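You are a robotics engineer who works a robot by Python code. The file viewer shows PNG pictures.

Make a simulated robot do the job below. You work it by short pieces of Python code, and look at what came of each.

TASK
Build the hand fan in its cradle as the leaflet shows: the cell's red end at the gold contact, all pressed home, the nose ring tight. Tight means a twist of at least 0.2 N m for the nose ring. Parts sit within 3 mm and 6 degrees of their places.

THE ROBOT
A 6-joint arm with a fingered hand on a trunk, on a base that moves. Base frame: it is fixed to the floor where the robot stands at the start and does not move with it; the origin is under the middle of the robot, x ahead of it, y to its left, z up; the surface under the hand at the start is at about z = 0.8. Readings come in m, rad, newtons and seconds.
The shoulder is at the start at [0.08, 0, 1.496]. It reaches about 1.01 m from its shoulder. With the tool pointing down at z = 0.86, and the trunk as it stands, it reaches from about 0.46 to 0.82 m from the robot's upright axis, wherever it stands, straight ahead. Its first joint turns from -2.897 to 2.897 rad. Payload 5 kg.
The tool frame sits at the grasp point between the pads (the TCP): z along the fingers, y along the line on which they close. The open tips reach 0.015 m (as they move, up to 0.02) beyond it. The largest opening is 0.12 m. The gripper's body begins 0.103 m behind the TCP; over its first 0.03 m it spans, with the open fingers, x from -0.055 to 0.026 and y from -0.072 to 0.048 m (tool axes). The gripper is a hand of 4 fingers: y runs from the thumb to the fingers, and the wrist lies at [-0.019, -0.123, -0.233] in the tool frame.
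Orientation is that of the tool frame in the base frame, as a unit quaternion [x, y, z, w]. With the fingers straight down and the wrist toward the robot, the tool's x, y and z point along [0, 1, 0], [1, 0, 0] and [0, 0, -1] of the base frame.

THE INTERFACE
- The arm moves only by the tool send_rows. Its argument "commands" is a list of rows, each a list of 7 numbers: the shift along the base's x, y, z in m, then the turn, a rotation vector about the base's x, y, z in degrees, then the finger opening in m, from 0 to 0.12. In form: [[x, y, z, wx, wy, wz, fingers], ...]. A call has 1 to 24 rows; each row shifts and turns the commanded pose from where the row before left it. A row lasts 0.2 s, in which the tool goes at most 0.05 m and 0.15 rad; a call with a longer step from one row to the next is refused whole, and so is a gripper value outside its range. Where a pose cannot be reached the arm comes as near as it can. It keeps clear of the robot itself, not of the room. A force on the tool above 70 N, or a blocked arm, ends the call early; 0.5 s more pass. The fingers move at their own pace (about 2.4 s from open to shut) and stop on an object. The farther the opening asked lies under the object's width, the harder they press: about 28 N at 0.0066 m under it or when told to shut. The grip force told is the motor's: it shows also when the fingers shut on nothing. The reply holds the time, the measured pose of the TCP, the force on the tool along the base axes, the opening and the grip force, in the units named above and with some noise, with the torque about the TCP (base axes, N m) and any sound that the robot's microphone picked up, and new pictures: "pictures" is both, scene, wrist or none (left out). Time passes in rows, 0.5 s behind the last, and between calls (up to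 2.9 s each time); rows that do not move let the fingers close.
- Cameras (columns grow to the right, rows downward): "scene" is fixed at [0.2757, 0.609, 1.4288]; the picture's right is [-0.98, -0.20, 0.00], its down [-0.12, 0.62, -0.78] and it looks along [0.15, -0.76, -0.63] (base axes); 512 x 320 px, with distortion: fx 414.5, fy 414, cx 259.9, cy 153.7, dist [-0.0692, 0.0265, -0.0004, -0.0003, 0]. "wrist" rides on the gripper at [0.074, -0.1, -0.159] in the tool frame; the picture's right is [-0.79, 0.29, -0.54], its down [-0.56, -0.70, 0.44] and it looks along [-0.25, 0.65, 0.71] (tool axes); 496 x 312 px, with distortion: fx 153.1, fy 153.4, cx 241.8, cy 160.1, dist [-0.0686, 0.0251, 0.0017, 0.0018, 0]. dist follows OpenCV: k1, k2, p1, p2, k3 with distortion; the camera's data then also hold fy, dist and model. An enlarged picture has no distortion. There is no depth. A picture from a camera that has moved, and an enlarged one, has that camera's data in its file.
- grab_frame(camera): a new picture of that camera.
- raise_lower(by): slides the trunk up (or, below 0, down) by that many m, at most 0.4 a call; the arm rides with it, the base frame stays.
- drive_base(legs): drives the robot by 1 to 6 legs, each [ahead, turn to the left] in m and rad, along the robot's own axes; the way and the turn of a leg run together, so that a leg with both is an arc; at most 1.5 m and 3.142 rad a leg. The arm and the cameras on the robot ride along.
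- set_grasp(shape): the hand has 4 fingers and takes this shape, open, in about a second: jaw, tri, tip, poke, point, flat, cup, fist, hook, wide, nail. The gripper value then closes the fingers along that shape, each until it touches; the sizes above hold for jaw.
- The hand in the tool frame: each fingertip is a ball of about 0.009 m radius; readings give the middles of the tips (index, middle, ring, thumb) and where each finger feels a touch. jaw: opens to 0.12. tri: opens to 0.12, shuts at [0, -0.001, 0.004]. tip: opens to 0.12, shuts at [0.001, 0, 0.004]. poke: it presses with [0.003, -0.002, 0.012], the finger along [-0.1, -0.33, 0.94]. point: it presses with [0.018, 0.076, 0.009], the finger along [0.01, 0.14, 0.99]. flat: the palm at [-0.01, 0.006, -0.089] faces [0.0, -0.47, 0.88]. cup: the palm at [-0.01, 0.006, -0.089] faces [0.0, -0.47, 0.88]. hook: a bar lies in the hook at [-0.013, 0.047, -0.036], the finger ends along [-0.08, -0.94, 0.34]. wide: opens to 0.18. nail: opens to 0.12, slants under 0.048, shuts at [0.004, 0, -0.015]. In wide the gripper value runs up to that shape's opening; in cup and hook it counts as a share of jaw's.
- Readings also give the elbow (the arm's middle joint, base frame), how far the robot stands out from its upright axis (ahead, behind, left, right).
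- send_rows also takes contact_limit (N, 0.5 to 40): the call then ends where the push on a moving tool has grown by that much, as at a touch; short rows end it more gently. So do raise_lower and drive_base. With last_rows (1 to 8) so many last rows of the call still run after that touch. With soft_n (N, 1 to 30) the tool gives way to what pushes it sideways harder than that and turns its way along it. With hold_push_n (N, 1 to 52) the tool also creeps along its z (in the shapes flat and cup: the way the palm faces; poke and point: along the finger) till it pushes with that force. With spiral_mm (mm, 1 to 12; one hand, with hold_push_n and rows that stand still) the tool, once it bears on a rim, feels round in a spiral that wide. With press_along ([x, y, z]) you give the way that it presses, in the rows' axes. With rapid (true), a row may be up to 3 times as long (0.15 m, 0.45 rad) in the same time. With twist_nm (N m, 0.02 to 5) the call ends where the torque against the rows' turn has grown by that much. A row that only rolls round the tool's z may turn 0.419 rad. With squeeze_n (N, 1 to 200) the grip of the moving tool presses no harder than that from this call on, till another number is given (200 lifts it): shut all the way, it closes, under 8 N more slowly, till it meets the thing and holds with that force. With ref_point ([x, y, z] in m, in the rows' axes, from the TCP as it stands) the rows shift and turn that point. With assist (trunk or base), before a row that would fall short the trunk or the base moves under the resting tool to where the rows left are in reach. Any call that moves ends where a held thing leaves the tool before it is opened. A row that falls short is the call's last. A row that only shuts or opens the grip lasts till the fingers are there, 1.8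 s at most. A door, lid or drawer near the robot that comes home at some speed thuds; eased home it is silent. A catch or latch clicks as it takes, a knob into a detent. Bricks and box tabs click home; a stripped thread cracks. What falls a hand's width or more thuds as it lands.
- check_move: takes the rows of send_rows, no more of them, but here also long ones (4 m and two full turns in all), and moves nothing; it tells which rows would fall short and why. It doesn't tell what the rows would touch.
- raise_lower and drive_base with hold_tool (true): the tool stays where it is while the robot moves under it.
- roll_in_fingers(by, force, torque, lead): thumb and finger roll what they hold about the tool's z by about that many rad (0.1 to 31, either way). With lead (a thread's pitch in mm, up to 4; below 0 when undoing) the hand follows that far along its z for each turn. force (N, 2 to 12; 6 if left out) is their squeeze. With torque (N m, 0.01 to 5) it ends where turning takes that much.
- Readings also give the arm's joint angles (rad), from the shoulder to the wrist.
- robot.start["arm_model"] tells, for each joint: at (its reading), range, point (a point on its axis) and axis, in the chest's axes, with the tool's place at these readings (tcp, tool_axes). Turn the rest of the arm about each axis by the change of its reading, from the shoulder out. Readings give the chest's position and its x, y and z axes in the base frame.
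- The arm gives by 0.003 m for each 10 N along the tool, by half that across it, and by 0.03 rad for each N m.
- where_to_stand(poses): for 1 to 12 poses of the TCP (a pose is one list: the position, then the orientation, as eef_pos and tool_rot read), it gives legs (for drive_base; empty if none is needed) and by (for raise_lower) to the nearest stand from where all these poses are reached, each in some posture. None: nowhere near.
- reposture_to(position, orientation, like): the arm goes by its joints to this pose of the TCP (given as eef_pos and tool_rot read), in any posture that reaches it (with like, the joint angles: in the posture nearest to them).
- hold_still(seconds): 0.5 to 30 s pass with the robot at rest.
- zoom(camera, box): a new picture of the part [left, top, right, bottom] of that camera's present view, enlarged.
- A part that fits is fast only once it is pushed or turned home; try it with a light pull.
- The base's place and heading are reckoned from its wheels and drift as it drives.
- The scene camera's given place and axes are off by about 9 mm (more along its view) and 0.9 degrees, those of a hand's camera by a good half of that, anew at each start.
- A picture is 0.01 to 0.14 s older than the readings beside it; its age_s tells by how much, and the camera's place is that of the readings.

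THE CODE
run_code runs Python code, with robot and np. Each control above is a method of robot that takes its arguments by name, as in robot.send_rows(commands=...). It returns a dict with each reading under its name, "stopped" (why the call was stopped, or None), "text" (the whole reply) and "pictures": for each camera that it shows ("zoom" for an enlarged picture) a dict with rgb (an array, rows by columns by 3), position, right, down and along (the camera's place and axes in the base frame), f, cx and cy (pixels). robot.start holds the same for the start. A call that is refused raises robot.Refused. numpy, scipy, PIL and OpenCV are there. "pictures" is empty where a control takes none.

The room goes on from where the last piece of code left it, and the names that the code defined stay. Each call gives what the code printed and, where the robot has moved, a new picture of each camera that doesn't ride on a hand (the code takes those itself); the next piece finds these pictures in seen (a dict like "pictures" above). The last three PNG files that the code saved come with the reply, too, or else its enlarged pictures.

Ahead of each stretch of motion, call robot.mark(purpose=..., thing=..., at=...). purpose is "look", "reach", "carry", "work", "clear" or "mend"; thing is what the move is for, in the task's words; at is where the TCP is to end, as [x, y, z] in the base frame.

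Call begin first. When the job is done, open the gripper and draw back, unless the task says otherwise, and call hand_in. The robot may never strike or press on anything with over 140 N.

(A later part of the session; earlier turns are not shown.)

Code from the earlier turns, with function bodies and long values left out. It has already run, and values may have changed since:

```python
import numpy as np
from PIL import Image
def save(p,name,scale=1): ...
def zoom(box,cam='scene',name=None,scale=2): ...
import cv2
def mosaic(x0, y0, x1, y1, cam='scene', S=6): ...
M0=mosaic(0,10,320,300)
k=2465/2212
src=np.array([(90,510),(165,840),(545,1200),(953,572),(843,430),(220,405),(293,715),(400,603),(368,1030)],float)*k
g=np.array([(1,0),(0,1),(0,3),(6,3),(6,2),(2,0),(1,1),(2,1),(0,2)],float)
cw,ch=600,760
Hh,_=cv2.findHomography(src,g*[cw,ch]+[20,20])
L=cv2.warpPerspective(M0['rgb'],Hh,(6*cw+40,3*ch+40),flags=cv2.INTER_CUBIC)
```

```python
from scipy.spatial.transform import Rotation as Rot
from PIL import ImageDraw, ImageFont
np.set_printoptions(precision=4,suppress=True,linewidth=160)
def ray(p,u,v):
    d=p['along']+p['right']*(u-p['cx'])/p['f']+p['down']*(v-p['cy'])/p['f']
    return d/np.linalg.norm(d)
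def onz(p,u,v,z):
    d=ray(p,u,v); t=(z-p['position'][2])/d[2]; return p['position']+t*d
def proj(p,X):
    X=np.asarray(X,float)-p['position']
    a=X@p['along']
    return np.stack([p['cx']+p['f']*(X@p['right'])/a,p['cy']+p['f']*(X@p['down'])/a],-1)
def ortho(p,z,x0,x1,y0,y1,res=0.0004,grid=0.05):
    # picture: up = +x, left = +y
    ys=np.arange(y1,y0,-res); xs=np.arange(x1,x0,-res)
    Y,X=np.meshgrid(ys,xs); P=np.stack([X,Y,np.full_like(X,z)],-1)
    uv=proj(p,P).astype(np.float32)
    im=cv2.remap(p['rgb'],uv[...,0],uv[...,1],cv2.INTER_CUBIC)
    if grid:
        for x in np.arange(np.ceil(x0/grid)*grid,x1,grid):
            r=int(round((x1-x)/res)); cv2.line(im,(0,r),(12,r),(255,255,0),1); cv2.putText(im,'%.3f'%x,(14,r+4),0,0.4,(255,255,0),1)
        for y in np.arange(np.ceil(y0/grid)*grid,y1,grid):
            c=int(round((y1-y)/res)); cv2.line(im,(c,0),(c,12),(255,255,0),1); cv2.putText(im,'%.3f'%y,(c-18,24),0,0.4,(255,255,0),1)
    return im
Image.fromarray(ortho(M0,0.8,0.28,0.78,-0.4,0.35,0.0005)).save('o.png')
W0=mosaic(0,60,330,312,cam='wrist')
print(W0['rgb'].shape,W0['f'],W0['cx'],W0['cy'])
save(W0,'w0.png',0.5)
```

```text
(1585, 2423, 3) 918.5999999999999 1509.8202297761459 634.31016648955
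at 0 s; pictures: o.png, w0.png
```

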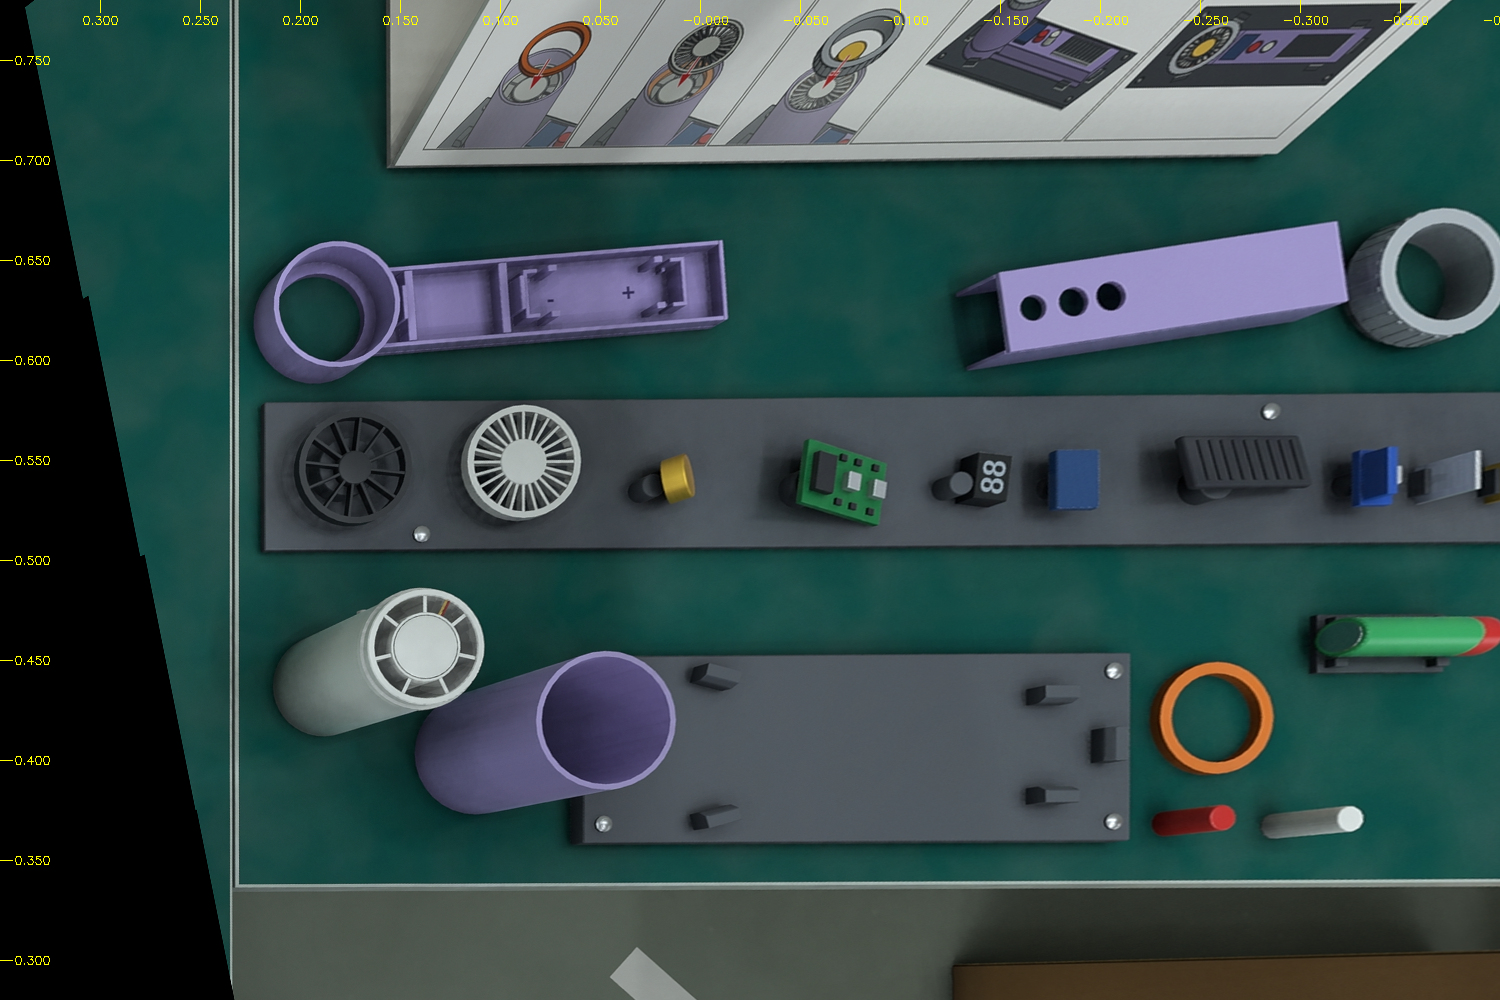

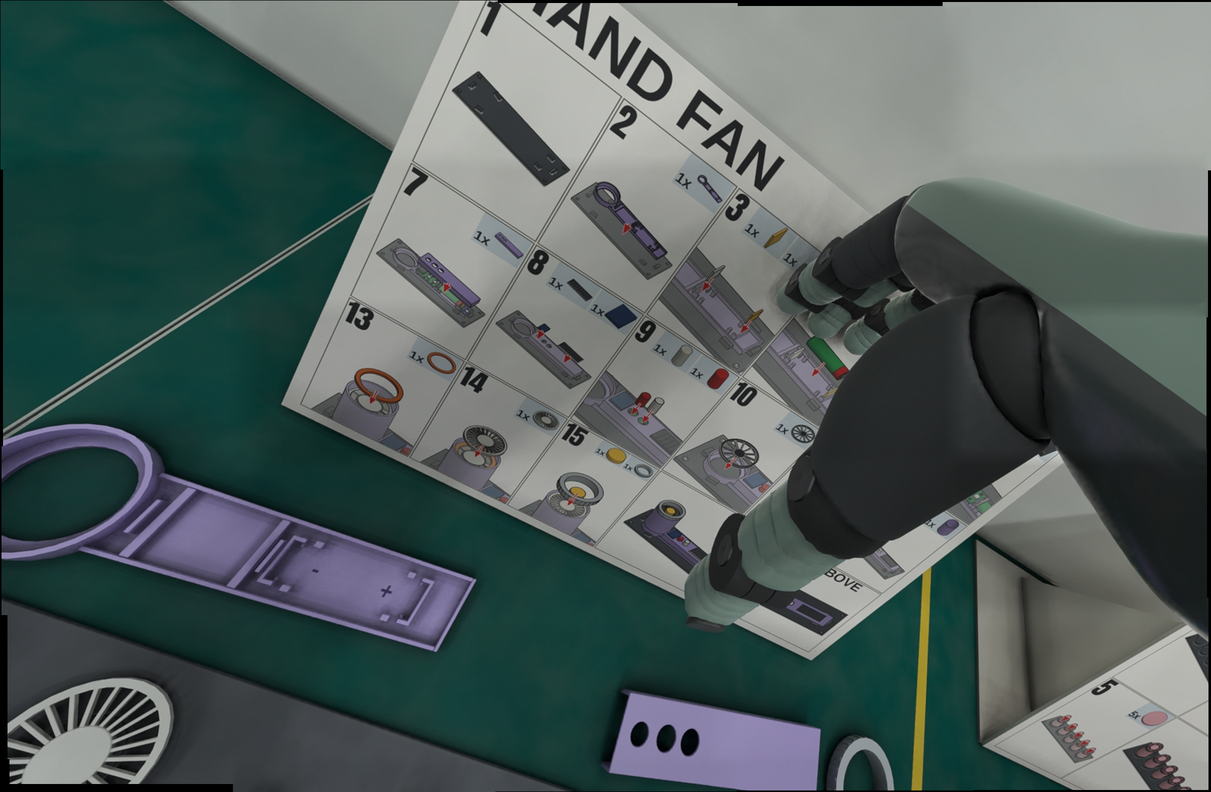

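View /workdir/runs/start0/o.png

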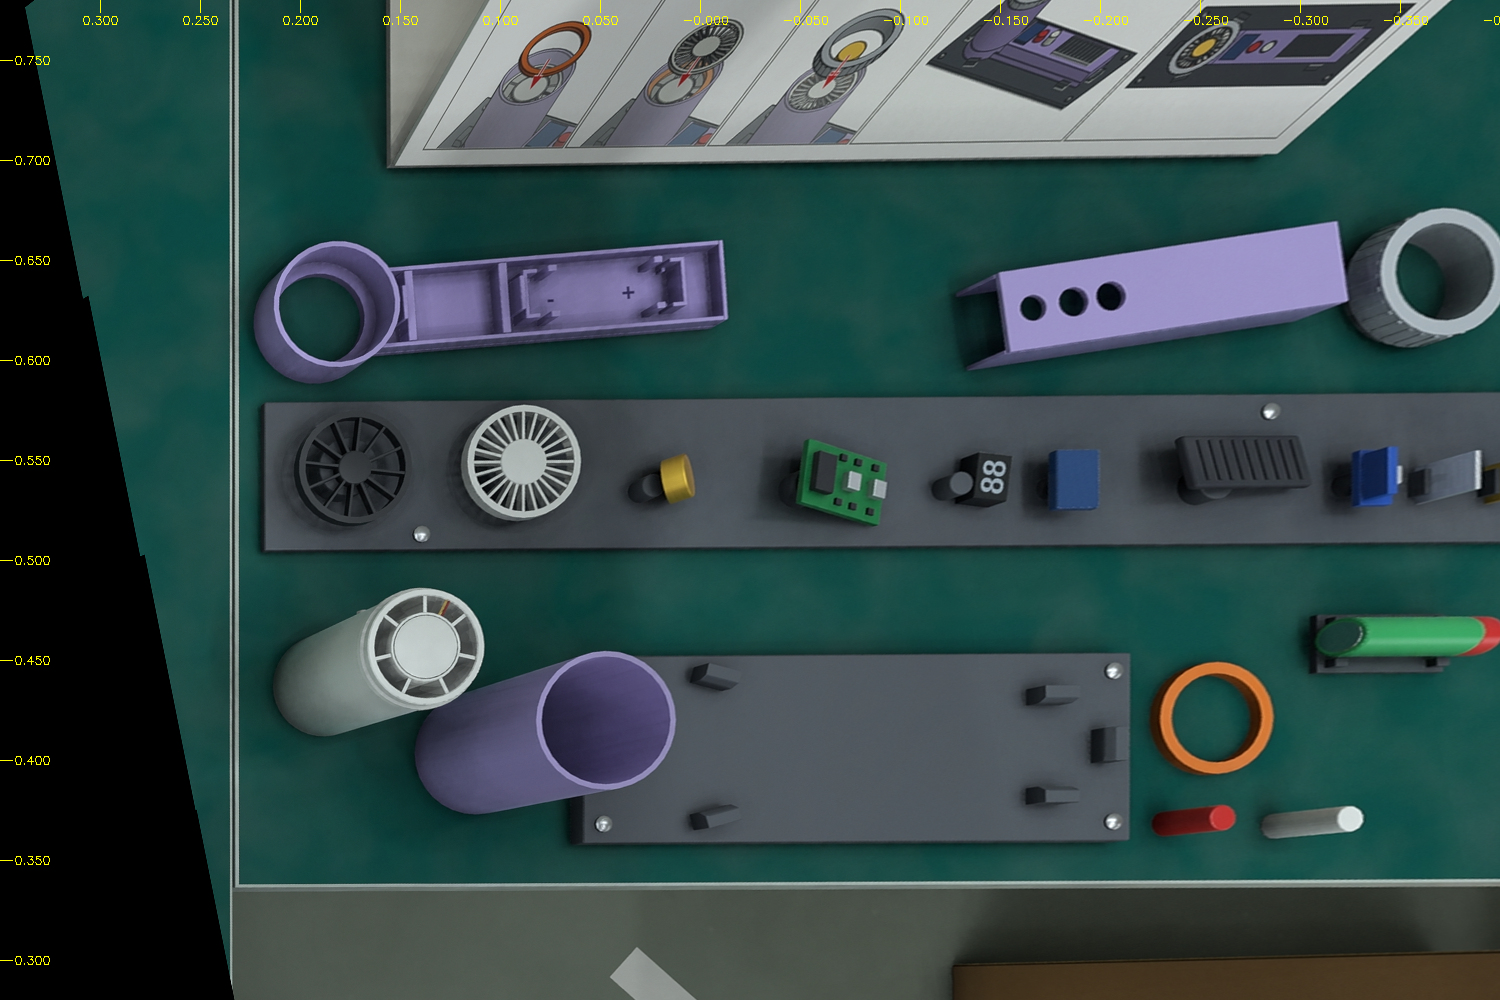

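```python
def crop(p,u0,v0,u1,v1,s=3,ticks=True):
    im=cv2.resize(p['rgb'][int(v0):int(v1),int(u0):int(u1)],None,fx=s,fy=s,interpolation=cv2.INTER_CUBIC)
    return im
def gam(im,g=0.7): return (255*(im/255.)**g).astype(np.uint8)
a=crop(M0,1150,1080,1270,1210,4); b=crop(M0,1270,770,1420,930,3.25); c=crop(M0,1190,930,1370,1060,4)
Image.fromarray(gam(np.hstack([a[:520],b[:520],c[:520]]))).save('a.png')
a=crop(M0,1330,510,1560,770,3); b=crop(M0,1560,550,1850,810,3)
Image.fromarray(gam(np.hstack([a,b]))).save('b.png')
Image.fromarray(gam(crop(M0,740,1040,1050,1440,2.5),0.9)).save('c.png')
```

```text
at 0 s; pictures: a.png, b.png, c.png
```

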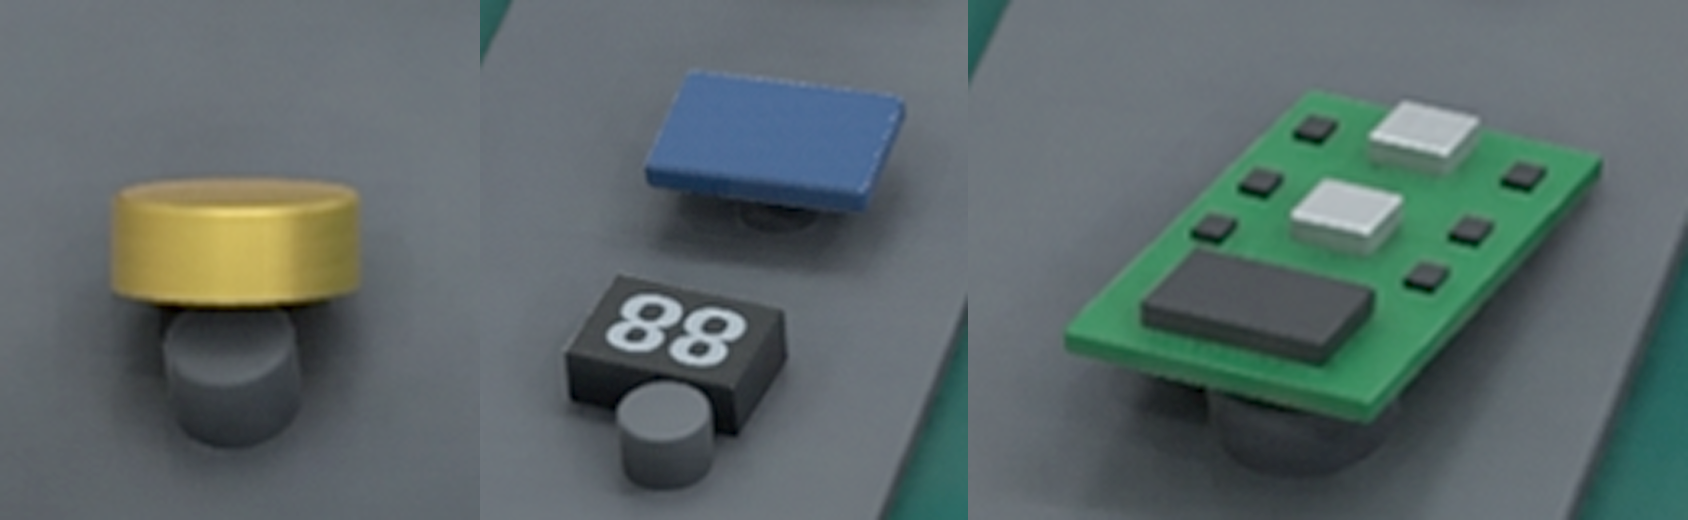

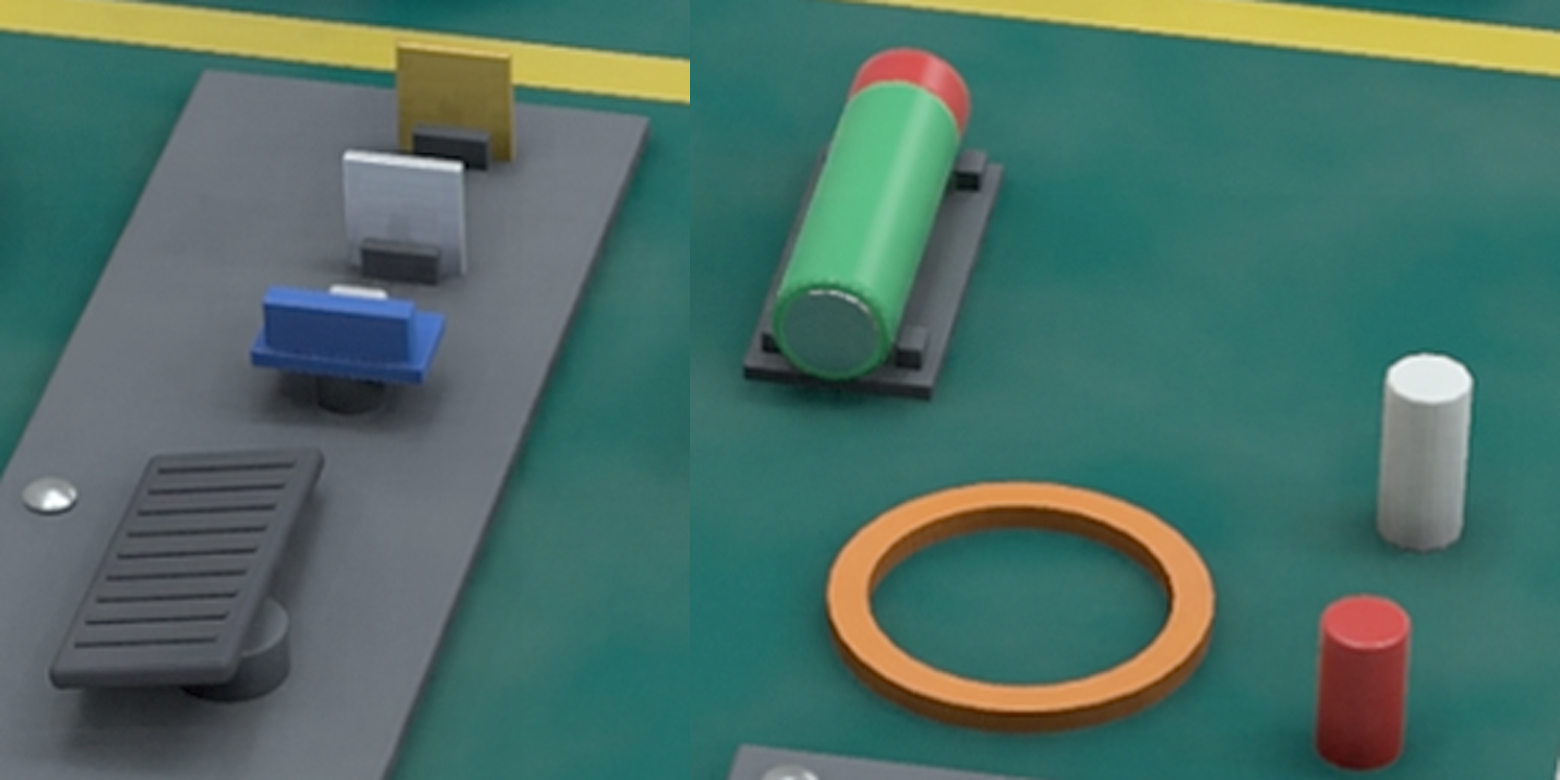

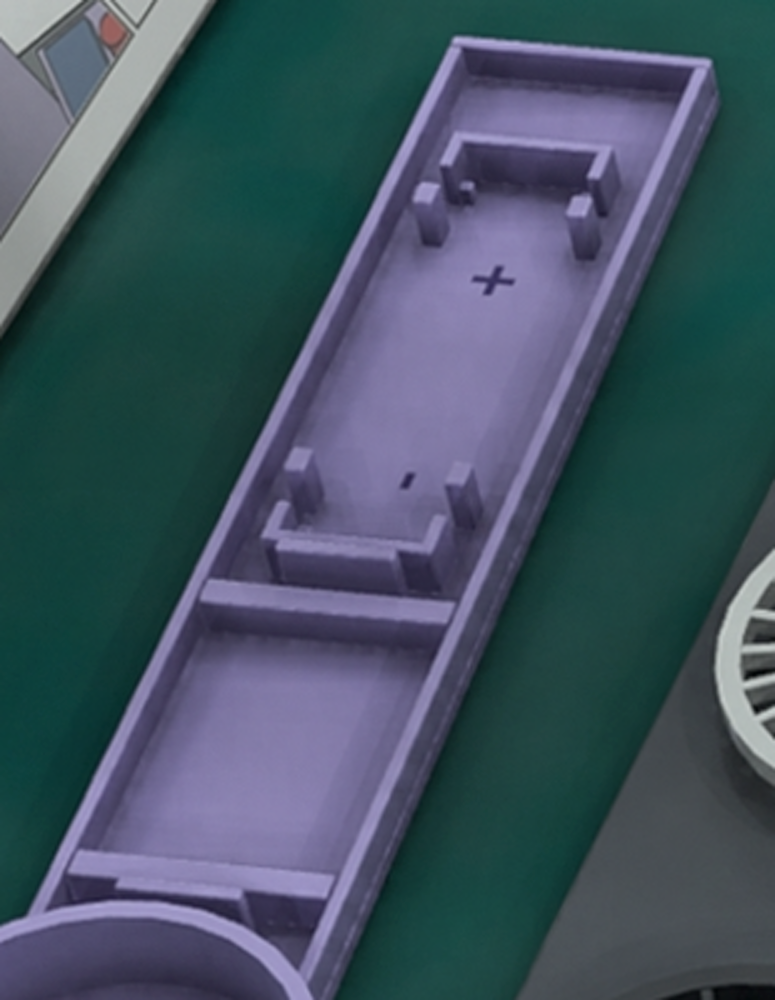

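```python
from scipy.optimize import least_squares
AM=robot.start['arm_model']
q0=np.array(AM['at']); PT=np.array(AM['point']); AX=np.array(AM['axis']); RG=np.array(AM['range'])
T0=np.eye(4); T0[:3,:3]=np.array(AM['tool_axes']).T; T0[:3,3]=AM['tcp']
def fk(q,all=False):
    T=np.eye(4); pts=[]
    for i in range(7):
        pts.append(T[:3,:3]@PT[i]+T[:3,3])
        if i==2: continue
        a=AX[i]/np.linalg.norm(AX[i]); R=Rot.from_rotvec(a*(q[i]-q0[i])).as_matrix()
        J=np.eye(4); J[:3,:3]=R; J[:3,3]=PT[i]-R@PT[i]; T=T@J
    return (T@T0,np.array(pts)) if all else T@T0
Rdown=np.array([[0,1,0],[1,0,0],[0,0,-1.]]).T
def Rtool(yaw=0,tilt=(0,0,0)):
    return Rot.from_rotvec(np.radians(tilt)).as_matrix()@Rot.from_euler('z',yaw,degrees=True).as_matrix()@Rdown
idx=[0,1,3,4,5,6]
def ik(p,R,chest,qi=None):
    qi=q0.copy() if qi is None else np.array(qi)
    def f(x):
        q=qi.copy(); q[idx]=x; T=fk(q)
        return np.r_[T[:3,3]+chest-p,0.2*Rot.from_matrix(T[:3,:3]@R.T).as_rotvec()]
    s=least_squares(f,np.clip(qi[idx],RG[idx,0]+1e-4,RG[idx,1]-1e-4),bounds=(RG[idx,0],RG[idx,1]))
    q=qi.copy(); q[idx]=s.x
    return q,np.linalg.norm(s.fun)
P={'shell':(0.62,0.08,0.81),'cradleRing':(0.405,0.01,0.82),'cradleTop':(0.405,0.01,0.93),'cradleEnd':(0.405,-0.18,0.82),'motor':(0.44,0.19,0.86),'gold':(0.535,-0.39,0.82),'nose':(0.635,-0.35,0.81),'btn':(0.37,-0.235,0.81)}
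for ch in [(0,0,1.496),(-0.12,0,1.496),(-0.12,0,1.40),(-0.16,0,1.40)]:
    print(ch)
    for n,p in P.items():
        out=[]
        for yaw in [0,90,-90]:
            q,e=ik(np.array(p),Rtool(yaw),np.array(ch))
            m=np.minimum(q-RG[:,0],RG[:,1]-q)[idx]
            out.append('%d: e%.3f m%.2f(j%d)'%(yaw,e,m.min(),idx[m.argmin()]))
        print('  ',n,out)
r=robot.grab_frame(camera='scene'); print(r['text'],r.keys())
```

```text
(0, 0, 1.496)
   shell ['0: e0.000 m1.12(j5)', '90: e0.000 m0.59(j5)', '-90: e0.000 m0.42(j5)']
   cradleRing ['0: e0.000 m0.62(j3)', '90: e0.000 m0.24(j5)', '-90: e0.000 m0.18(j5)']
   cradleTop ['0: e0.000 m0.29(j3)', '90: e0.004 m0.00(j5)', '-90: e0.014 m0.00(j5)']
   cradleEnd ['0: e0.000 m0.76(j3)', '90: e0.000 m0.06(j5)', '-90: e0.000 m0.54(j5)']
   motor ['0: e0.000 m0.66(j3)', '90: e0.000 m0.44(j5)', '-90: e0.012 m0.00(j5)']
   gold ['0: e0.000 m0.94(j5)', '90: e0.047 m0.17(j3)', '-90: e0.000 m0.85(j5)']
   nose ['0: e0.000 m0.68(j3)', '90: e0.075 m0.17(j3)', '-90: e0.000 m0.56(j3)']
   btn ['0: e0.000 m0.79(j5)', '90: e0.000 m0.04(j5)', '-90: e0.000 m0.69(j5)']
(-0.12, 0, 1.496)
   shell ['0: e0.000 m0.88(j3)', '90: e0.044 m0.17(j3)', '-90: e0.039 m0.17(j3)']
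   cradleRing ['0: e0.000 m0.84(j3)', '90: e0.000 m0.34(j5)', '-90: e0.000 m0.28(j5)']
   cradleTop ['0: e0.000 m0.54(j3)', '90: e0.000 m0.08(j5)', '-90: e0.000 m0.02(j5)']
   cradleEnd ['0: e0.000 m0.97(j5)', '90: e0.000 m0.27(j5)', '-90: e0.000 m0.53(j5)']
   motor ['0: e0.000 m0.90(j5)', '90: e0.000 m0.49(j5)', '-90: e0.000 m0.14(j5)']
   gold ['0: e0.002 m0.17(j3)', '90: e0.094 m0.17(j3)', '-90: e0.006 m0.17(j3)']
   nose ['0: e0.043 m0.17(j3)', '90: e0.130 m0.17(j3)', '-90: e0.058 m0.17(j3)']
   btn ['0: e0.000 m0.92(j5)', '90: e0.000 m0.26(j5)', '-90: e0.000 m0.63(j5)']
(-0.12, 0, 1.4)
   shell ['0: e0.000 m0.96(j5)', '90: e0.011 m0.17(j3)', '-90: e0.006 m0.17(j3)']
   cradleRing ['0: e0.000 m0.57(j3)', '90: e0.000 m0.11(j5)', '-90: e0.000 m0.05(j5)']
   cradleTop ['0: e0.000 m0.33(j3)', '90: e0.027 m0.00(j5)', '-90: e0.037 m0.00(j5)']
   cradleEnd ['0: e0.000 m0.70(j5)', '90: e0.000 m0.00(j5)', '-90: e0.000 m0.30(j5)']
   motor ['0: e0.000 m0.63(j5)', '90: e0.000 m0.27(j5)', '-90: e0.025 m0.00(j5)']
   gold ['0: e0.000 m0.90(j5)', '90: e0.066 m0.17(j3)', '-90: e0.000 m0.72(j5)']
   nose ['0: e0.002 m0.17(j3)', '90: e0.100 m0.17(j3)', '-90: e0.021 m0.17(j3)']
   btn ['0: e0.000 m0.67(j5)', '90: e0.008 m0.00(j5)', '-90: e0.000 m0.40(j5)']
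(-0.16, 0, 1.4)
   shell ['0: e0.000 m1.04(j5)', '90: e0.034 m0.17(j3)', '-90: e0.028 m0.17(j3)']
   cradleRing ['0: e0.000 m0.67(j3)', '90: e0.000 m0.16(j5)', '-90: e0.000 m0.10(j5)']
   cradleTop ['0: e0.000 m0.43(j3)', '90: e0.016 m0.00(j5)', '-90: e0.029 m0.00(j5)']
   cradleEnd ['0: e0.000 m0.73(j5)', '90: e0.000 m0.08(j5)', '-90: e0.000 m0.32(j5)']
   motor ['0: e0.000 m0.66(j5)', '90: e0.000 m0.31(j5)', '-90: e0.007 m0.00(j5)']
   gold ['0: e0.000 m0.67(j3)', '90: e0.083 m0.17(j3)', '-90: e0.000 m0.53(j3)']
   nose ['0: e0.025 m0.17(j3)', '90: e0.120 m0.17(j3)', '-90: e0.045 m0.17(j3)']
   btn ['0: e0.000 m0.71(j5)', '90: e0.000 m0.05(j5)', '-90: e0.000 m0.41(j5)']
taken dict_keys(['stopped', 'text', 'taken', 'pictures'])
at 0 s; pictures: none, as the robot has not moved
```

```python
p0=np.array(robot.start['eef_pos'])
def chk(seq,start=None,yaw0=0):
    rows=[]; cur=p0.copy() if start is None else np.array(start); y=yaw0
    for p,yaw in seq:
        rows.append(list(np.array(p)-cur)+[0,0,yaw-y,0.05]); cur=np.array(p); y=yaw
    return robot.check_move(commands=[[float(a) for a in r] for r in rows])['text']
for n,p in P.items():
    for yaw in [0,-90,90]:
        print(n,yaw,chk([((0.6,p[1],0.95),yaw),(p,yaw)]))
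for n,p in P.items():
    q,e=ik(np.array(p),Rtool(0),np.array([0,0,1.496])); print(n,q,fk(q,True)[1][3]+[0,0,1.496])
```

```text
shell 0 every row is in reach
fingertips at the last pose, as now bent (base frame): [[0.688, 0.088, 0.806], [0.689, 0.066, 0.805], [0.689, 0.044, 0.81], [0.551, 0.08, 0.808]]
shell -90 every row is in reach
fingertips at the last pose, as now bent (base frame): [[0.628, 0.012, 0.806], [0.606, 0.011, 0.805], [0.584, 0.011, 0.81], [0.62, 0.149, 0.808]]
shell 90 every row is in reach
fingertips at the last pose, as now bent (base frame): [[0.612, 0.148, 0.806], [0.634, 0.149, 0.805], [0.656, 0.149, 0.81], [0.62, 0.011, 0.808]]
cradleRing 0 would fall short: row 2 (row 2: the arm would meet the robot's body; short by 0.069 m and 0.0 rad; no clear posture reaches the last pose from here; it does with the base -0.1 m ahead and 0.0 to the left; it does with the tool turned by [0.0, 0.262, 0.0] rad about the base axes; with assist the robot looks for a place from which the rows are in reach)
fingertips at the last pose, as now bent (base frame): [[0.473, 0.018, 0.816], [0.474, -0.004, 0.815], [0.474, -0.026, 0.82], [0.336, 0.01, 0.818]]
cradleRing -90 every row is in reach
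fingertips at the last pose, as now bent (base frame): [[0.413, -0.058, 0.816], [0.391, -0.059, 0.815], [0.369, -0.059, 0.82], [0.405, 0.079, 0.818]]
cradleRing 90 every row is in reach
fingertips at the last pose, as now bent (base frame): [[0.397, 0.078, 0.816], [0.419, 0.079, 0.815], [0.441, 0.079, 0.82], [0.405, -0.059, 0.818]]
cradleTop 0 would fall short: row 2 (row 2: the arm would meet the robot's body; short by 0.051 m and 0.0 rad; no clear posture reaches the last pose from here; it does with the base -0.1 m ahead and 0.0 to the left; it does with the tool turned by [0.0, 0.262, 0.0] rad about the base axes; with assist the robot looks for a place from which the rows are in reach)
fingertips at the last pose, as now bent (base frame): [[0.473, 0.018, 0.926], [0.474, -0.004, 0.925], [0.474, -0.026, 0.93], [0.336, 0.01, 0.928]]
cradleTop -90 would fall short: row 2 (row 2: joint 5 at its end (1 is at the shoulder); short by 0.111 m and 0.0 rad; the last pose is in reach with the trunk moved by 0.05 m; with assist the robot looks for a place from which the rows are in reach)
fingertips at the last pose, as now bent (base frame): [[0.413, -0.058, 0.926], [0.391, -0.059, 0.925], [0.369, -0.059, 0.93], [0.405, 0.079, 0.928]]
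cradleTop 90 would fall short: row 2 (row 2: joint 5 at its end (1 is at the shoulder); short by 0.025 m and 0.0 rad; the last pose is in reach with the trunk moved by 0.05 m; with assist the robot looks for a place from which the rows are in reach)
fingertips at the last pose, as now bent (base frame): [[0.397, 0.078, 0.926], [0.419, 0.079, 0.925], [0.441, 0.079, 0.93], [0.405, -0.059, 0.928]]
cradleEnd 0 every row is in reach
fingertips at the last pose, as now bent (base frame): [[0.473, -0.172, 0.816], [0.474, -0.194, 0.815], [0.474, -0.216, 0.82], [0.336, -0.18, 0.818]]
cradleEnd -90 every row is in reach
fingertips at the last pose, as now bent (base frame): [[0.413, -0.248, 0.816], [0.391, -0.249, 0.815], [0.369, -0.249, 0.82], [0.405, -0.111, 0.818]]
cradleEnd 90 every row is in reach
fingertips at the last pose, as now bent (base frame): [[0.397, -0.112, 0.816], [0.419, -0.111, 0.815], [0.441, -0.111, 0.82], [0.405, -0.249, 0.818]]
motor 0 every row is in reach
fingertips at the last pose, as now bent (base frame): [[0.508, 0.198, 0.856], [0.509, 0.176, 0.855], [0.509, 0.154, 0.86], [0.371, 0.19, 0.858]]
motor -90 would fall short: row 2 (row 2: joint 5 at its end (1 is at the shoulder); short by 0.184 m and 0.0 rad; the last pose is in reach with the trunk moved by 0.05 m; with assist the robot looks for a place from which the rows are in reach)
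fingertips at the last pose, as now bent (base frame): [[0.448, 0.122, 0.856], [0.426, 0.121, 0.855], [0.404, 0.121, 0.86], [0.44, 0.259, 0.858]]
motor 90 every row is in reach
fingertips at the last pose, as now bent (base frame): [[0.432, 0.258, 0.856], [0.454, 0.259, 0.855], [0.476, 0.259, 0.86], [0.44, 0.121, 0.858]]
gold 0 every row is in reach
fingertips at the last pose, as now bent (base frame): [[0.603, -0.382, 0.816], [0.604, -0.404, 0.815], [0.604, -0.426, 0.82], [0.466, -0.39, 0.818]]
gold -90 every row is in reach
fingertips at the last pose, as now bent (base frame): [[0.543, -0.458, 0.816], [0.521, -0.459, 0.815], [0.499, -0.459, 0.82], [0.535, -0.321, 0.818]]
gold 90 would fall short: row 1, 2 (row 1: the arm is stretched; short by 0.068 m and 0.297 rad; the last pose is in reach with the trunk moved by -0.2 m; with assist the robot looks for a place from which the rows are in reach)
fingertips at the last pose, as now bent (base frame): [[0.527, -0.322, 0.816], [0.549, -0.321, 0.815], [0.571, -0.321, 0.82], [0.535, -0.459, 0.818]]
nose 0 every row is in reach
fingertips at the last pose, as now bent (base frame): [[0.703, -0.342, 0.806], [0.704, -0.364, 0.805], [0.704, -0.386, 0.81], [0.566, -0.35, 0.808]]
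nose -90 every row is in reach
fingertips at the last pose, as now bent (base frame): [[0.643, -0.418, 0.806], [0.621, -0.419, 0.805], [0.599, -0.419, 0.81], [0.635, -0.281, 0.808]]
nose 90 would fall short: row 1, 2 (row 1: the arm is stretched; short by 0.039 m and 0.192 rad; the last pose is in reach with the trunk moved by -0.35 m; with assist the robot looks for a place from which the rows are in reach)
fingertips at the last pose, as now bent (base frame): [[0.627, -0.282, 0.806], [0.649, -0.281, 0.805], [0.671, -0.281, 0.81], [0.635, -0.419, 0.808]]
btn 0 every row is in reach
fingertips at the last pose, as now bent (base frame): [[0.438, -0.227, 0.806], [0.439, -0.249, 0.805], [0.439, -0.271, 0.81], [0.301, -0.235, 0.808]]
btn -90 every row is in reach
fingertips at the last pose, as now bent (base frame): [[0.378, -0.303, 0.806], [0.356, -0.304, 0.805], [0.334, -0.304, 0.81], [0.37, -0.166, 0.808]]
btn 90 every row is in reach
fingertips at the last pose, as now bent (base frame): [[0.362, -0.167, 0.806], [0.384, -0.166, 0.805], [0.406, -0.166, 0.81], [0.37, -0.304, 0.808]]
shell [-0.144   0.111   0.      1.418  -0.1113 -0.8914  0.1855] [0.1626 0.012  1.0958]
cradleRing [ 0.0469 -0.4309  0.      1.9473  0.0368 -0.8716 -0.0611] [-0.0548  0.0063  1.11  ]
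cradleTop [ 0.0469 -0.4328  0.      2.2714  0.0303 -1.1937 -0.0486] [-0.0556  0.0064  1.1103]
cradleEnd [ 0.7789 -0.232   0.      1.8046  0.4863 -1.1299 -0.8895] [0.0401 0.0394 1.091 ]
motor [-0.6234 -0.2172  0.      1.9093 -0.3911 -1.1721  0.6802] [ 0.0394 -0.0292  1.0902]
gold [ 0.8894  0.4041  0.      1.0318  0.563  -1.0668 -1.0736] [ 0.2032 -0.1519  1.137 ]
nose [ 0.7075  0.5719  0.      0.7168  0.5486 -0.8479 -0.9834] [ 0.2721 -0.1643  1.1747]
btn [ 0.9898 -0.1794  0.      1.7296  0.5659 -1.2169 -1.0994] [0.061  0.0289 1.0886]
at 0 s; pictures: scene
```

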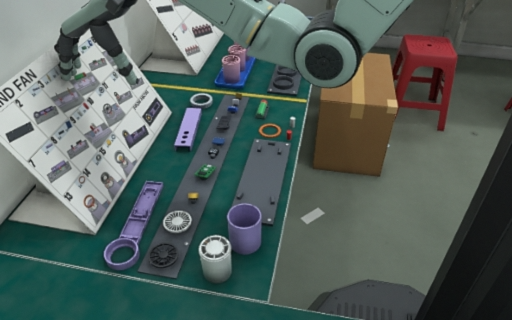

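```python
def short(t): 
    t=t.split('\n')[0]
    return 'ok' if t.startswith('every') else t[18:110]
tests=[('ring',(0.40,0.01,0.81),0),('ring+',(0.40,0.01,0.99),0),('top45',(0.40,0.01,0.91),45),('top-45',(0.40,0.01,0.91),-45),('top70',(0.40,0.01,0.91),70),('top-70',(0.40,0.01,0.91),-70),
('mid-90',(0.40,-0.09,0.87),-90),('mid90',(0.40,-0.09,0.87),90),('gold-90',(0.535,-0.39,0.82),-90),('gold-90+',(0.535,-0.39,0.88),-90),('gold0',(0.535,-0.39,0.82),0),('nose0',(0.635,-0.355,0.81),0),('nose-25',(0.635,-0.355,0.81),-25),('cover',(0.63,-0.22,0.81),8),('motor',(0.44,0.19,0.96),0)]
for dx in [0.08,0.10,0.12]:
    print(dx)
    for n,p,yaw in tests:
        p=np.array(p)+[dx,0,0]
        print('  ',n,short(chk([((0.62,-0.1,0.92),yaw/2),(p,yaw)])))
```

```text
0.08
   ring ok
   ring+ ok
   top45 ok
   top-45 ok
   top70 ok
   top-70 ok
   mid-90 ok
   mid90 ok
   gold-90 ok
   gold-90+ ok
   gold0 ok
   nose0 row 2 (row 2: the arm is stretched; short by 0.033 m and 0.0 rad; the last pose is in reach 
   nose-25 row 2 (row 2: the arm is stretched; short by 0.008 m and 0.0 rad; the last pose is in reach 
   cover ok
   motor ok
0.1
   ring ok
   ring+ ok
   top45 ok
   top-45 ok
   top70 ok
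   top-70 ok
   mid-90 ok
   mid90 ok
   gold-90 ok
   gold-90+ ok
   gold0 ok
   nose0 row 2 (row 2: the arm is stretched; short by 0.048 m and 0.0 rad; the last pose is in reach 
   nose-25 row 2 (row 2: the arm is stretched; short by 0.024 m and 0.017 rad; the last pose is in reac
   cover ok
   motor ok
0.12
   ring ok
   ring+ ok
   top45 ok
   top-45 ok
   top70 ok
   top-70 ok
   mid-90 ok
   mid90 ok
   gold-90 row 2 (row 2: the arm is stretched; short by 0.01 m and 0.017 rad; the last pose is in reach
   gold-90+ ok
   gold0 ok
   nose0 row 2 (row 2: the arm is stretched; short by 0.062 m and 0.0 rad; the last pose is in reach 
   nose-25 row 2 (row 2: the arm is stretched; short by 0.04 m and 0.035 rad; the last pose is in reach
   cover row 2 (row 2: the arm is stretched; short by 0.007 m and 0.0 rad; the last pose is in reach 
   motor ok
at 0 s; pictures: scene
```

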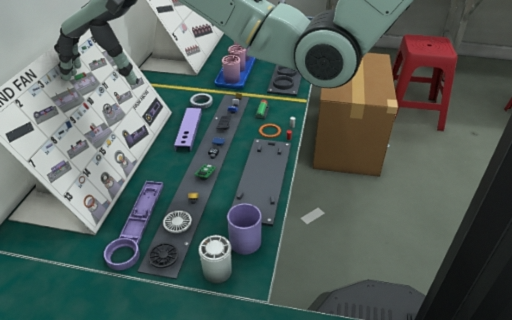

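```python
import pickle,time
ST={}
def upd(r):
    ST['r']=r; ST['p']=np.array(r['eef_pos']); ST['R']=Rot.from_quat(r['tool_rot']).as_matrix(); return r
def brief(r):
    print('t',r['time_s'],'p',r['eef_pos'],'rv',np.degrees(Rot.from_matrix(Rot.from_quat(r['tool_rot']).as_matrix()@Rdown.T).as_rotvec()).round(2),'F',r['force'],'T',r['ft_torque'],'gap',r['finger_gap'],'gf',r['grasp_force'],'STOP:',r['stopped'])
    known=('time_s','eef_pos','tool_rot','force:','ft_torque','finger_gap','grasp_force','shape','fingertips:','joint angles','elbow','trunk travel','robot x','stands out','chest')
    for l in r['text'].split('\n'):
        if not l.startswith(known): print('   |',l)
W0['tool_p']=np.array(robot.start['eef_pos']); W0['tool_R']=Rot.from_quat(robot.start['tool_rot']).as_matrix()
robot.mark(purpose='reach',thing='back shell',at=[0.612,-0.061,1.027])
r=upd(robot.drive_base(legs=[[-0.10,0.0]]))
print(r['text'])
for i in range(6):
    g=robot.grab_frame(camera='wrist')['pictures']['wrist']; print(g['position'],g['right'],g['along'])
```

```text
time_s: 1.6
eef_pos: [0.6107, -0.0589, 1.0265]
tool_rot: [0.707, 0.708, 0.001, 0.0]
force: [0.0, -0.5, -0.2]
ft_torque: [0.0, 0.02, 0.0]
finger_gap: 0.1197
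grasp_force: 0.1
shape: jaw
fingertips: [[0.0083, 0.0679, 0.0041], [-0.0141, 0.0688, 0.0054], [-0.0363, 0.0692, 0.0001], [0.0, -0.0689, 0.0018]]
joint angles: [0.157, 0.405, 0.0, 1.646, 0.094, -1.412, -0.14]
elbow: [0.1751, -0.0282, 1.1364]
trunk travel left (down, up): [-0.775, 0.065]
robot x, y, heading: [-0.1001, -0.0028, 0.002]
stands out: [0.803, 0.296, 0.338, 0.338]
chest position: [-0.1022, 0.0014, 1.4958]
chest axes: [[1.0, 0.0022, 0.0013], [-0.0022, 1.0, 0.0], [-0.0013, 0.0, 1.0]]
[0.51   0.0141 1.1868] [ 0.2897 -0.7895  0.5411] [ 0.6548 -0.2488 -0.7136]
[0.51   0.0141 1.1868] [ 0.2897 -0.7895  0.5411] [ 0.6548 -0.2488 -0.7136]
[0.51   0.0141 1.1868] [ 0.2897 -0.7895  0.5411] [ 0.6548 -0.2488 -0.7136]
[0.51   0.0141 1.1868] [ 0.2897 -0.7895  0.5411] [ 0.6548 -0.2488 -0.7136]
[0.51   0.0141 1.1868] [ 0.2897 -0.7895  0.5411] [ 0.6548 -0.2488 -0.7136]
[0.51   0.0141 1.1868] [ 0.2897 -0.7895  0.5411] [ 0.6548 -0.2488 -0.7136]
at 2 s; pictures: scene
```

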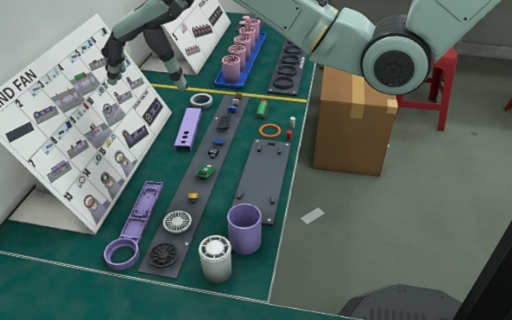

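```python
M1=mosaic(0,10,320,300)
print(M1['rgb'].shape,M1['cx'],M1['cy'])
L=cv2.warpPerspective(M1['rgb'],Hh,(6*cw+40,3*ch+40),flags=cv2.INTER_CUBIC)
Image.fromarray(cv2.resize(L[:1540,2400:],None,fx=0.75,fy=0.75,interpolation=cv2.INTER_AREA)).save('l2.png')
for i in range(6):
    r=robot.hold_still(seconds=0.5); print(r['eef_pos'],r['tool_rot'],r['joint angles'],r['chest position'],r['force'])
    g=robot.grab_frame(camera='wrist')['pictures']['wrist']; print('    ',g['position'],g['right'],g['along'])
upd(r)
W1=mosaic(0,60,330,312,cam='wrist'); W1['tool_p']=ST['p']; W1['tool_R']=ST['R']
save(W1,'w1.png',0.5)
```

```text
(1850, 2465, 3) 1609.1662519306674 889.2452419561321
Traceback (most recent call last):
  File "code11", line 3, in <module>
    L=cv2.warpPerspective(M1['rgb'],Hh,(6*cw+40,3*ch+40),flags=cv2.INTER_CUBIC)
                                                ~~~~^~~
TypeError: can only concatenate tuple (not "int") to tuple
at 2 s; pictures: 175_zoom.png, 176_zoom.png, 177_zoom.png
```

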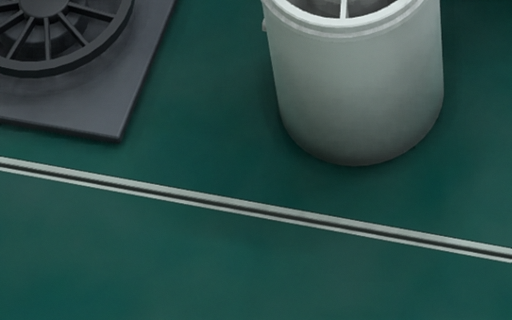

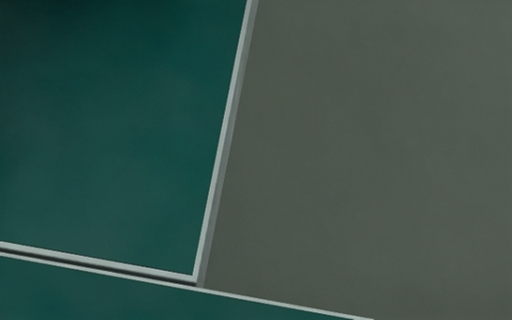

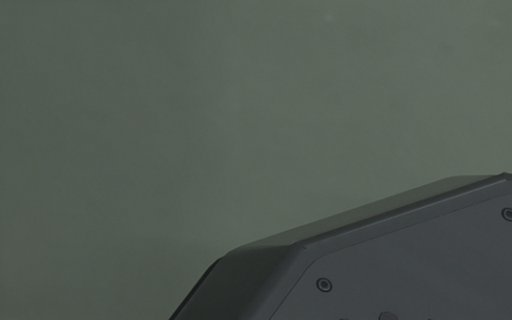

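```python
L=cv2.warpPerspective(M1['rgb'],Hh,(3640,2320),flags=cv2.INTER_CUBIC)
Image.fromarray(cv2.resize(L[:1540,2400:],None,fx=0.75,fy=0.75,interpolation=cv2.INTER_AREA)).save('l2.png')
for i in range(5):
    r=robot.hold_still(seconds=0.5); print(r['eef_pos'],r['tool_rot'],r['joint angles'],r['chest position'],r['force'])
    g=robot.grab_frame(camera='wrist')['pictures']['wrist']; print('    ',g['position'],g['right'],g['along'])
upd(r)
W1=mosaic(0,60,330,312,cam='wrist'); W1['tool_p']=ST['p']; W1['tool_R']=ST['R']
save(W1,'w1.png',0.5)
```

```text
[0.6114, -0.0587, 1.0274] [0.707, 0.708, 0.0, 0.0] [0.157, 0.405, 0.0, 1.646, 0.094, -1.412, -0.14] [-0.1003, 0.0007, 1.4949] [0.6, 1.0, 0.3]
     [0.511  0.015  1.1863] [ 0.289  -0.7885  0.5428] [ 0.6539 -0.2515 -0.7135]
[0.6117, -0.0587, 1.0272] [0.707, 0.708, 0.0, 0.0] [0.157, 0.405, 0.0, 1.646, 0.094, -1.412, -0.14] [-0.0998, 0.0007, 1.4949] [0.4, 0.1, -0.1]
     [0.5114 0.015  1.1861] [ 0.2891 -0.7885  0.5428] [ 0.6538 -0.2515 -0.7136]
[0.6118, -0.0587, 1.0271] [0.707, 0.708, 0.0, 0.0] [0.157, 0.405, 0.0, 1.646, 0.094, -1.412, -0.14] [-0.0991, -0.0002, 1.4963] [0.0, -0.5, -0.9]
     [0.5108 0.0143 1.1857] [ 0.2902 -0.7878  0.5431] [ 0.655  -0.2504 -0.713 ]
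[0.6119, -0.0586, 1.0271] [0.707, 0.708, 0.0, 0.0] [0.157, 0.405, 0.0, 1.646, 0.094, -1.412, -0.14] [-0.099, -0.0002, 1.4963] [-0.2, -0.7, 0.1]
     [0.5108 0.0144 1.1857] [ 0.2902 -0.7878  0.5431] [ 0.6549 -0.2504 -0.713 ]
[0.6119, -0.0586, 1.0271] [0.707, 0.708, 0.0, 0.0] [0.157, 0.405, 0.0, 1.646, 0.094, -1.412, -0.14] [-0.099, -0.0002, 1.4963] [0.2, -0.6, 0.0]
     [0.5108 0.0143 1.1857] [ 0.2902 -0.7878  0.5432] [ 0.6549 -0.2504 -0.713 ]
at 4 s; pictures: scene, l2.png, w1.png
```

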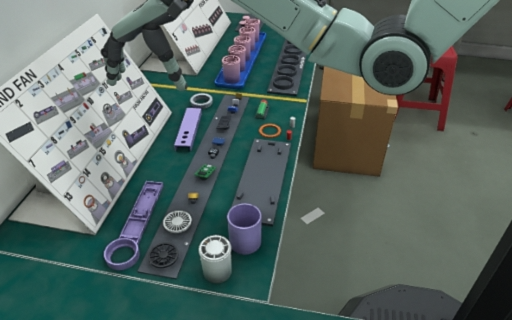

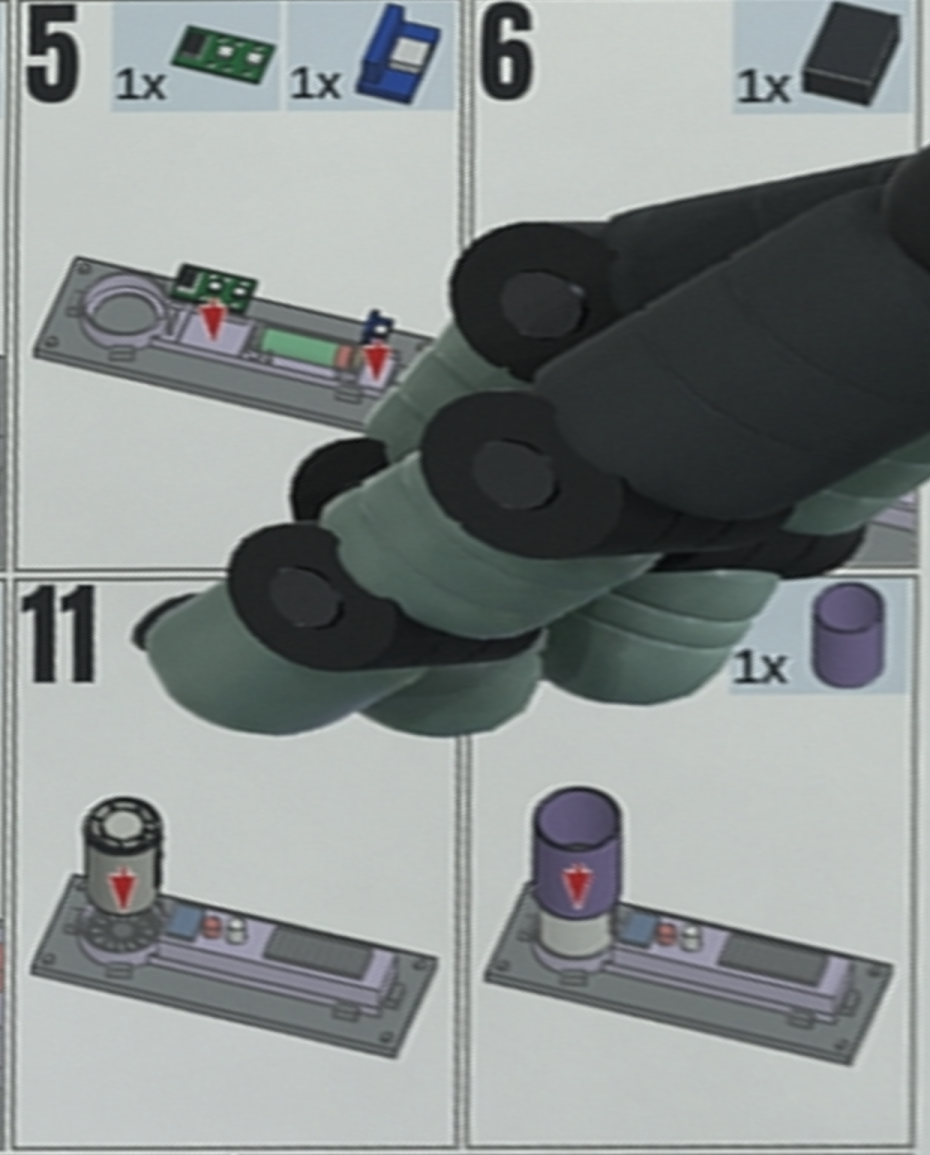

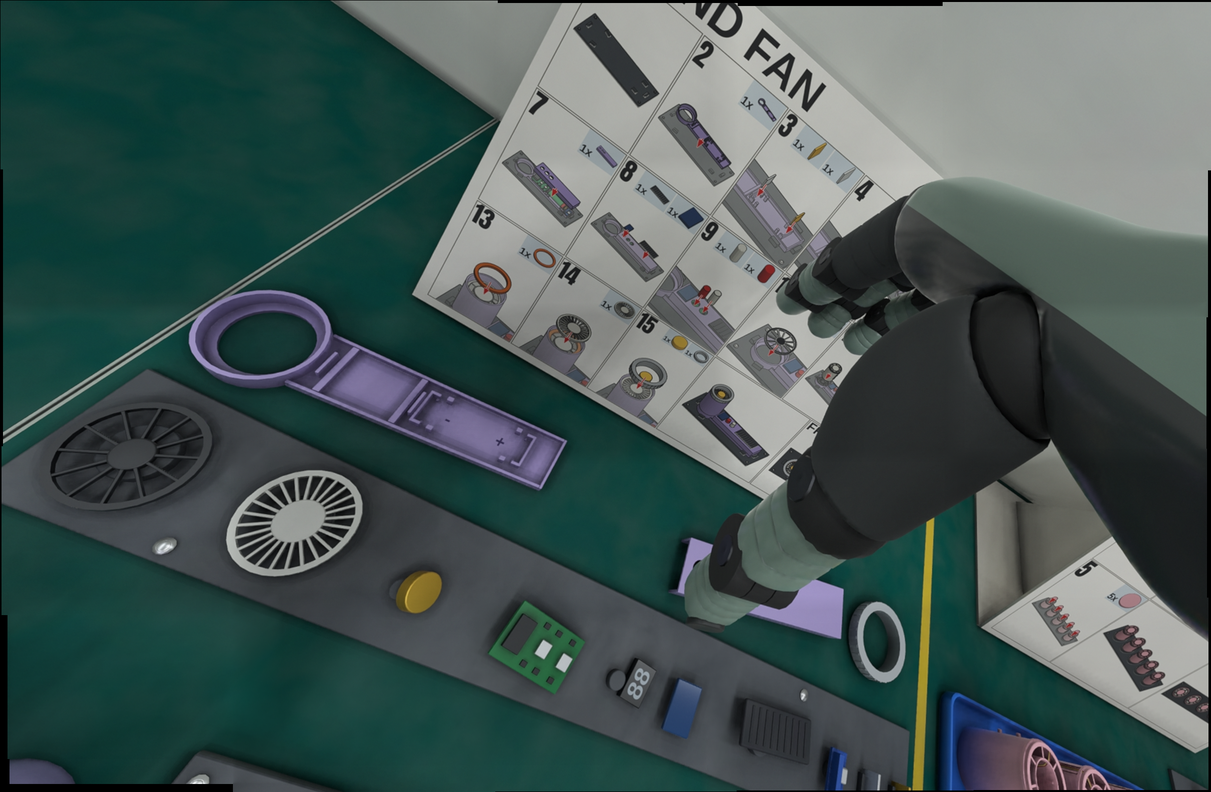

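```python
def tri_pt(obs):
    A=np.zeros((3,3)); b=np.zeros(3)
    for p,u,v in obs:
        d=ray(p,u,v); Pm=np.eye(3)-np.outer(d,d); A+=Pm; b+=Pm@p['position']
    X=np.linalg.solve(A,b)
    return X,[np.round(proj(p,X)-[u,v],1) for p,u,v in obs]
kk=2465/2212
for n,s_,w0_,w1_ in [('leafBL',(543,1240),(282,404),(413,295)),('g(1,0)',(90,510),(622,98),(702,35)),('shell end far',(828,947),(475,578),(566,440)),('shell end near',(921,955),(436,651),(542,489)),('plus',(841,1033),(386,591),(500,441)),('screwL',(1044,1284),None,(165,546)),('screwR',(1208,605),None,(803,695))]:
    obs=[(M0,s_[0]*kk,s_[1]*kk)]
    if w0_: obs.append((W0,w0_[0]*2,w0_[1]*2))
    obs.append((W1,w1_[0]*2,w1_[1]*2))
    print(n,*tri_pt(obs))
print(W0['tool_R'].T@(W0['position']-W0['tool_p']), W1['tool_R'].T@(W1['position']-W1['tool_p']))
for W in (W0,W1): print(W['tool_R'].T@np.array([W['right'],W['down'],W['along']]).T)
Image.fromarray(np.zeros((8,8,3),np.uint8)).save('n.png')
```

```text
leafBL [0.6861 0.1479 0.7915] [array([49.4,  4. ]), array([ 15.3, -31.1]), array([  3.3, -13.2])]
g(1,0) [0.8359 0.0715 1.0309] [array([24.9, 23.2]), array([ 16.1, -27.9]), array([ 2.4, -1.9])]
shell end far [ 0.6427 -0.0108  0.8043] [array([40.6, -3.1]), array([  6.7, -30.2]), array([  2. , -16.1])]
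shell end near [ 0.6039 -0.0146  0.8051] [array([39.9, -6.6]), array([  7.9, -33.4]), array([  1.1, -19. ])]
plus [0.6208 0.029  0.7981] [array([42.8, -4.3]), array([  9.3, -34.7]), array([  3. , -16.5])]
screwL [0.5048 0.1333 0.7962] [array([33. , -3.2]), array([ 23.9, -43.9])]
screwR [ 0.5579 -0.2631  0.8216] [array([19.4, -8.6]), array([ -8.3, -29.4])]
[ 0.0731 -0.1008 -0.1576] [ 0.073  -0.101  -0.1586]
[[-0.7892 -0.5598 -0.2525]
 [ 0.2877 -0.7003  0.6533]
 [-0.5425  0.4429  0.7138]]
[[-0.7882 -0.5617 -0.2513]
 [ 0.2891 -0.6986  0.6545]
 [-0.5432  0.4433  0.713 ]]
at 4 s; pictures: n.png
```

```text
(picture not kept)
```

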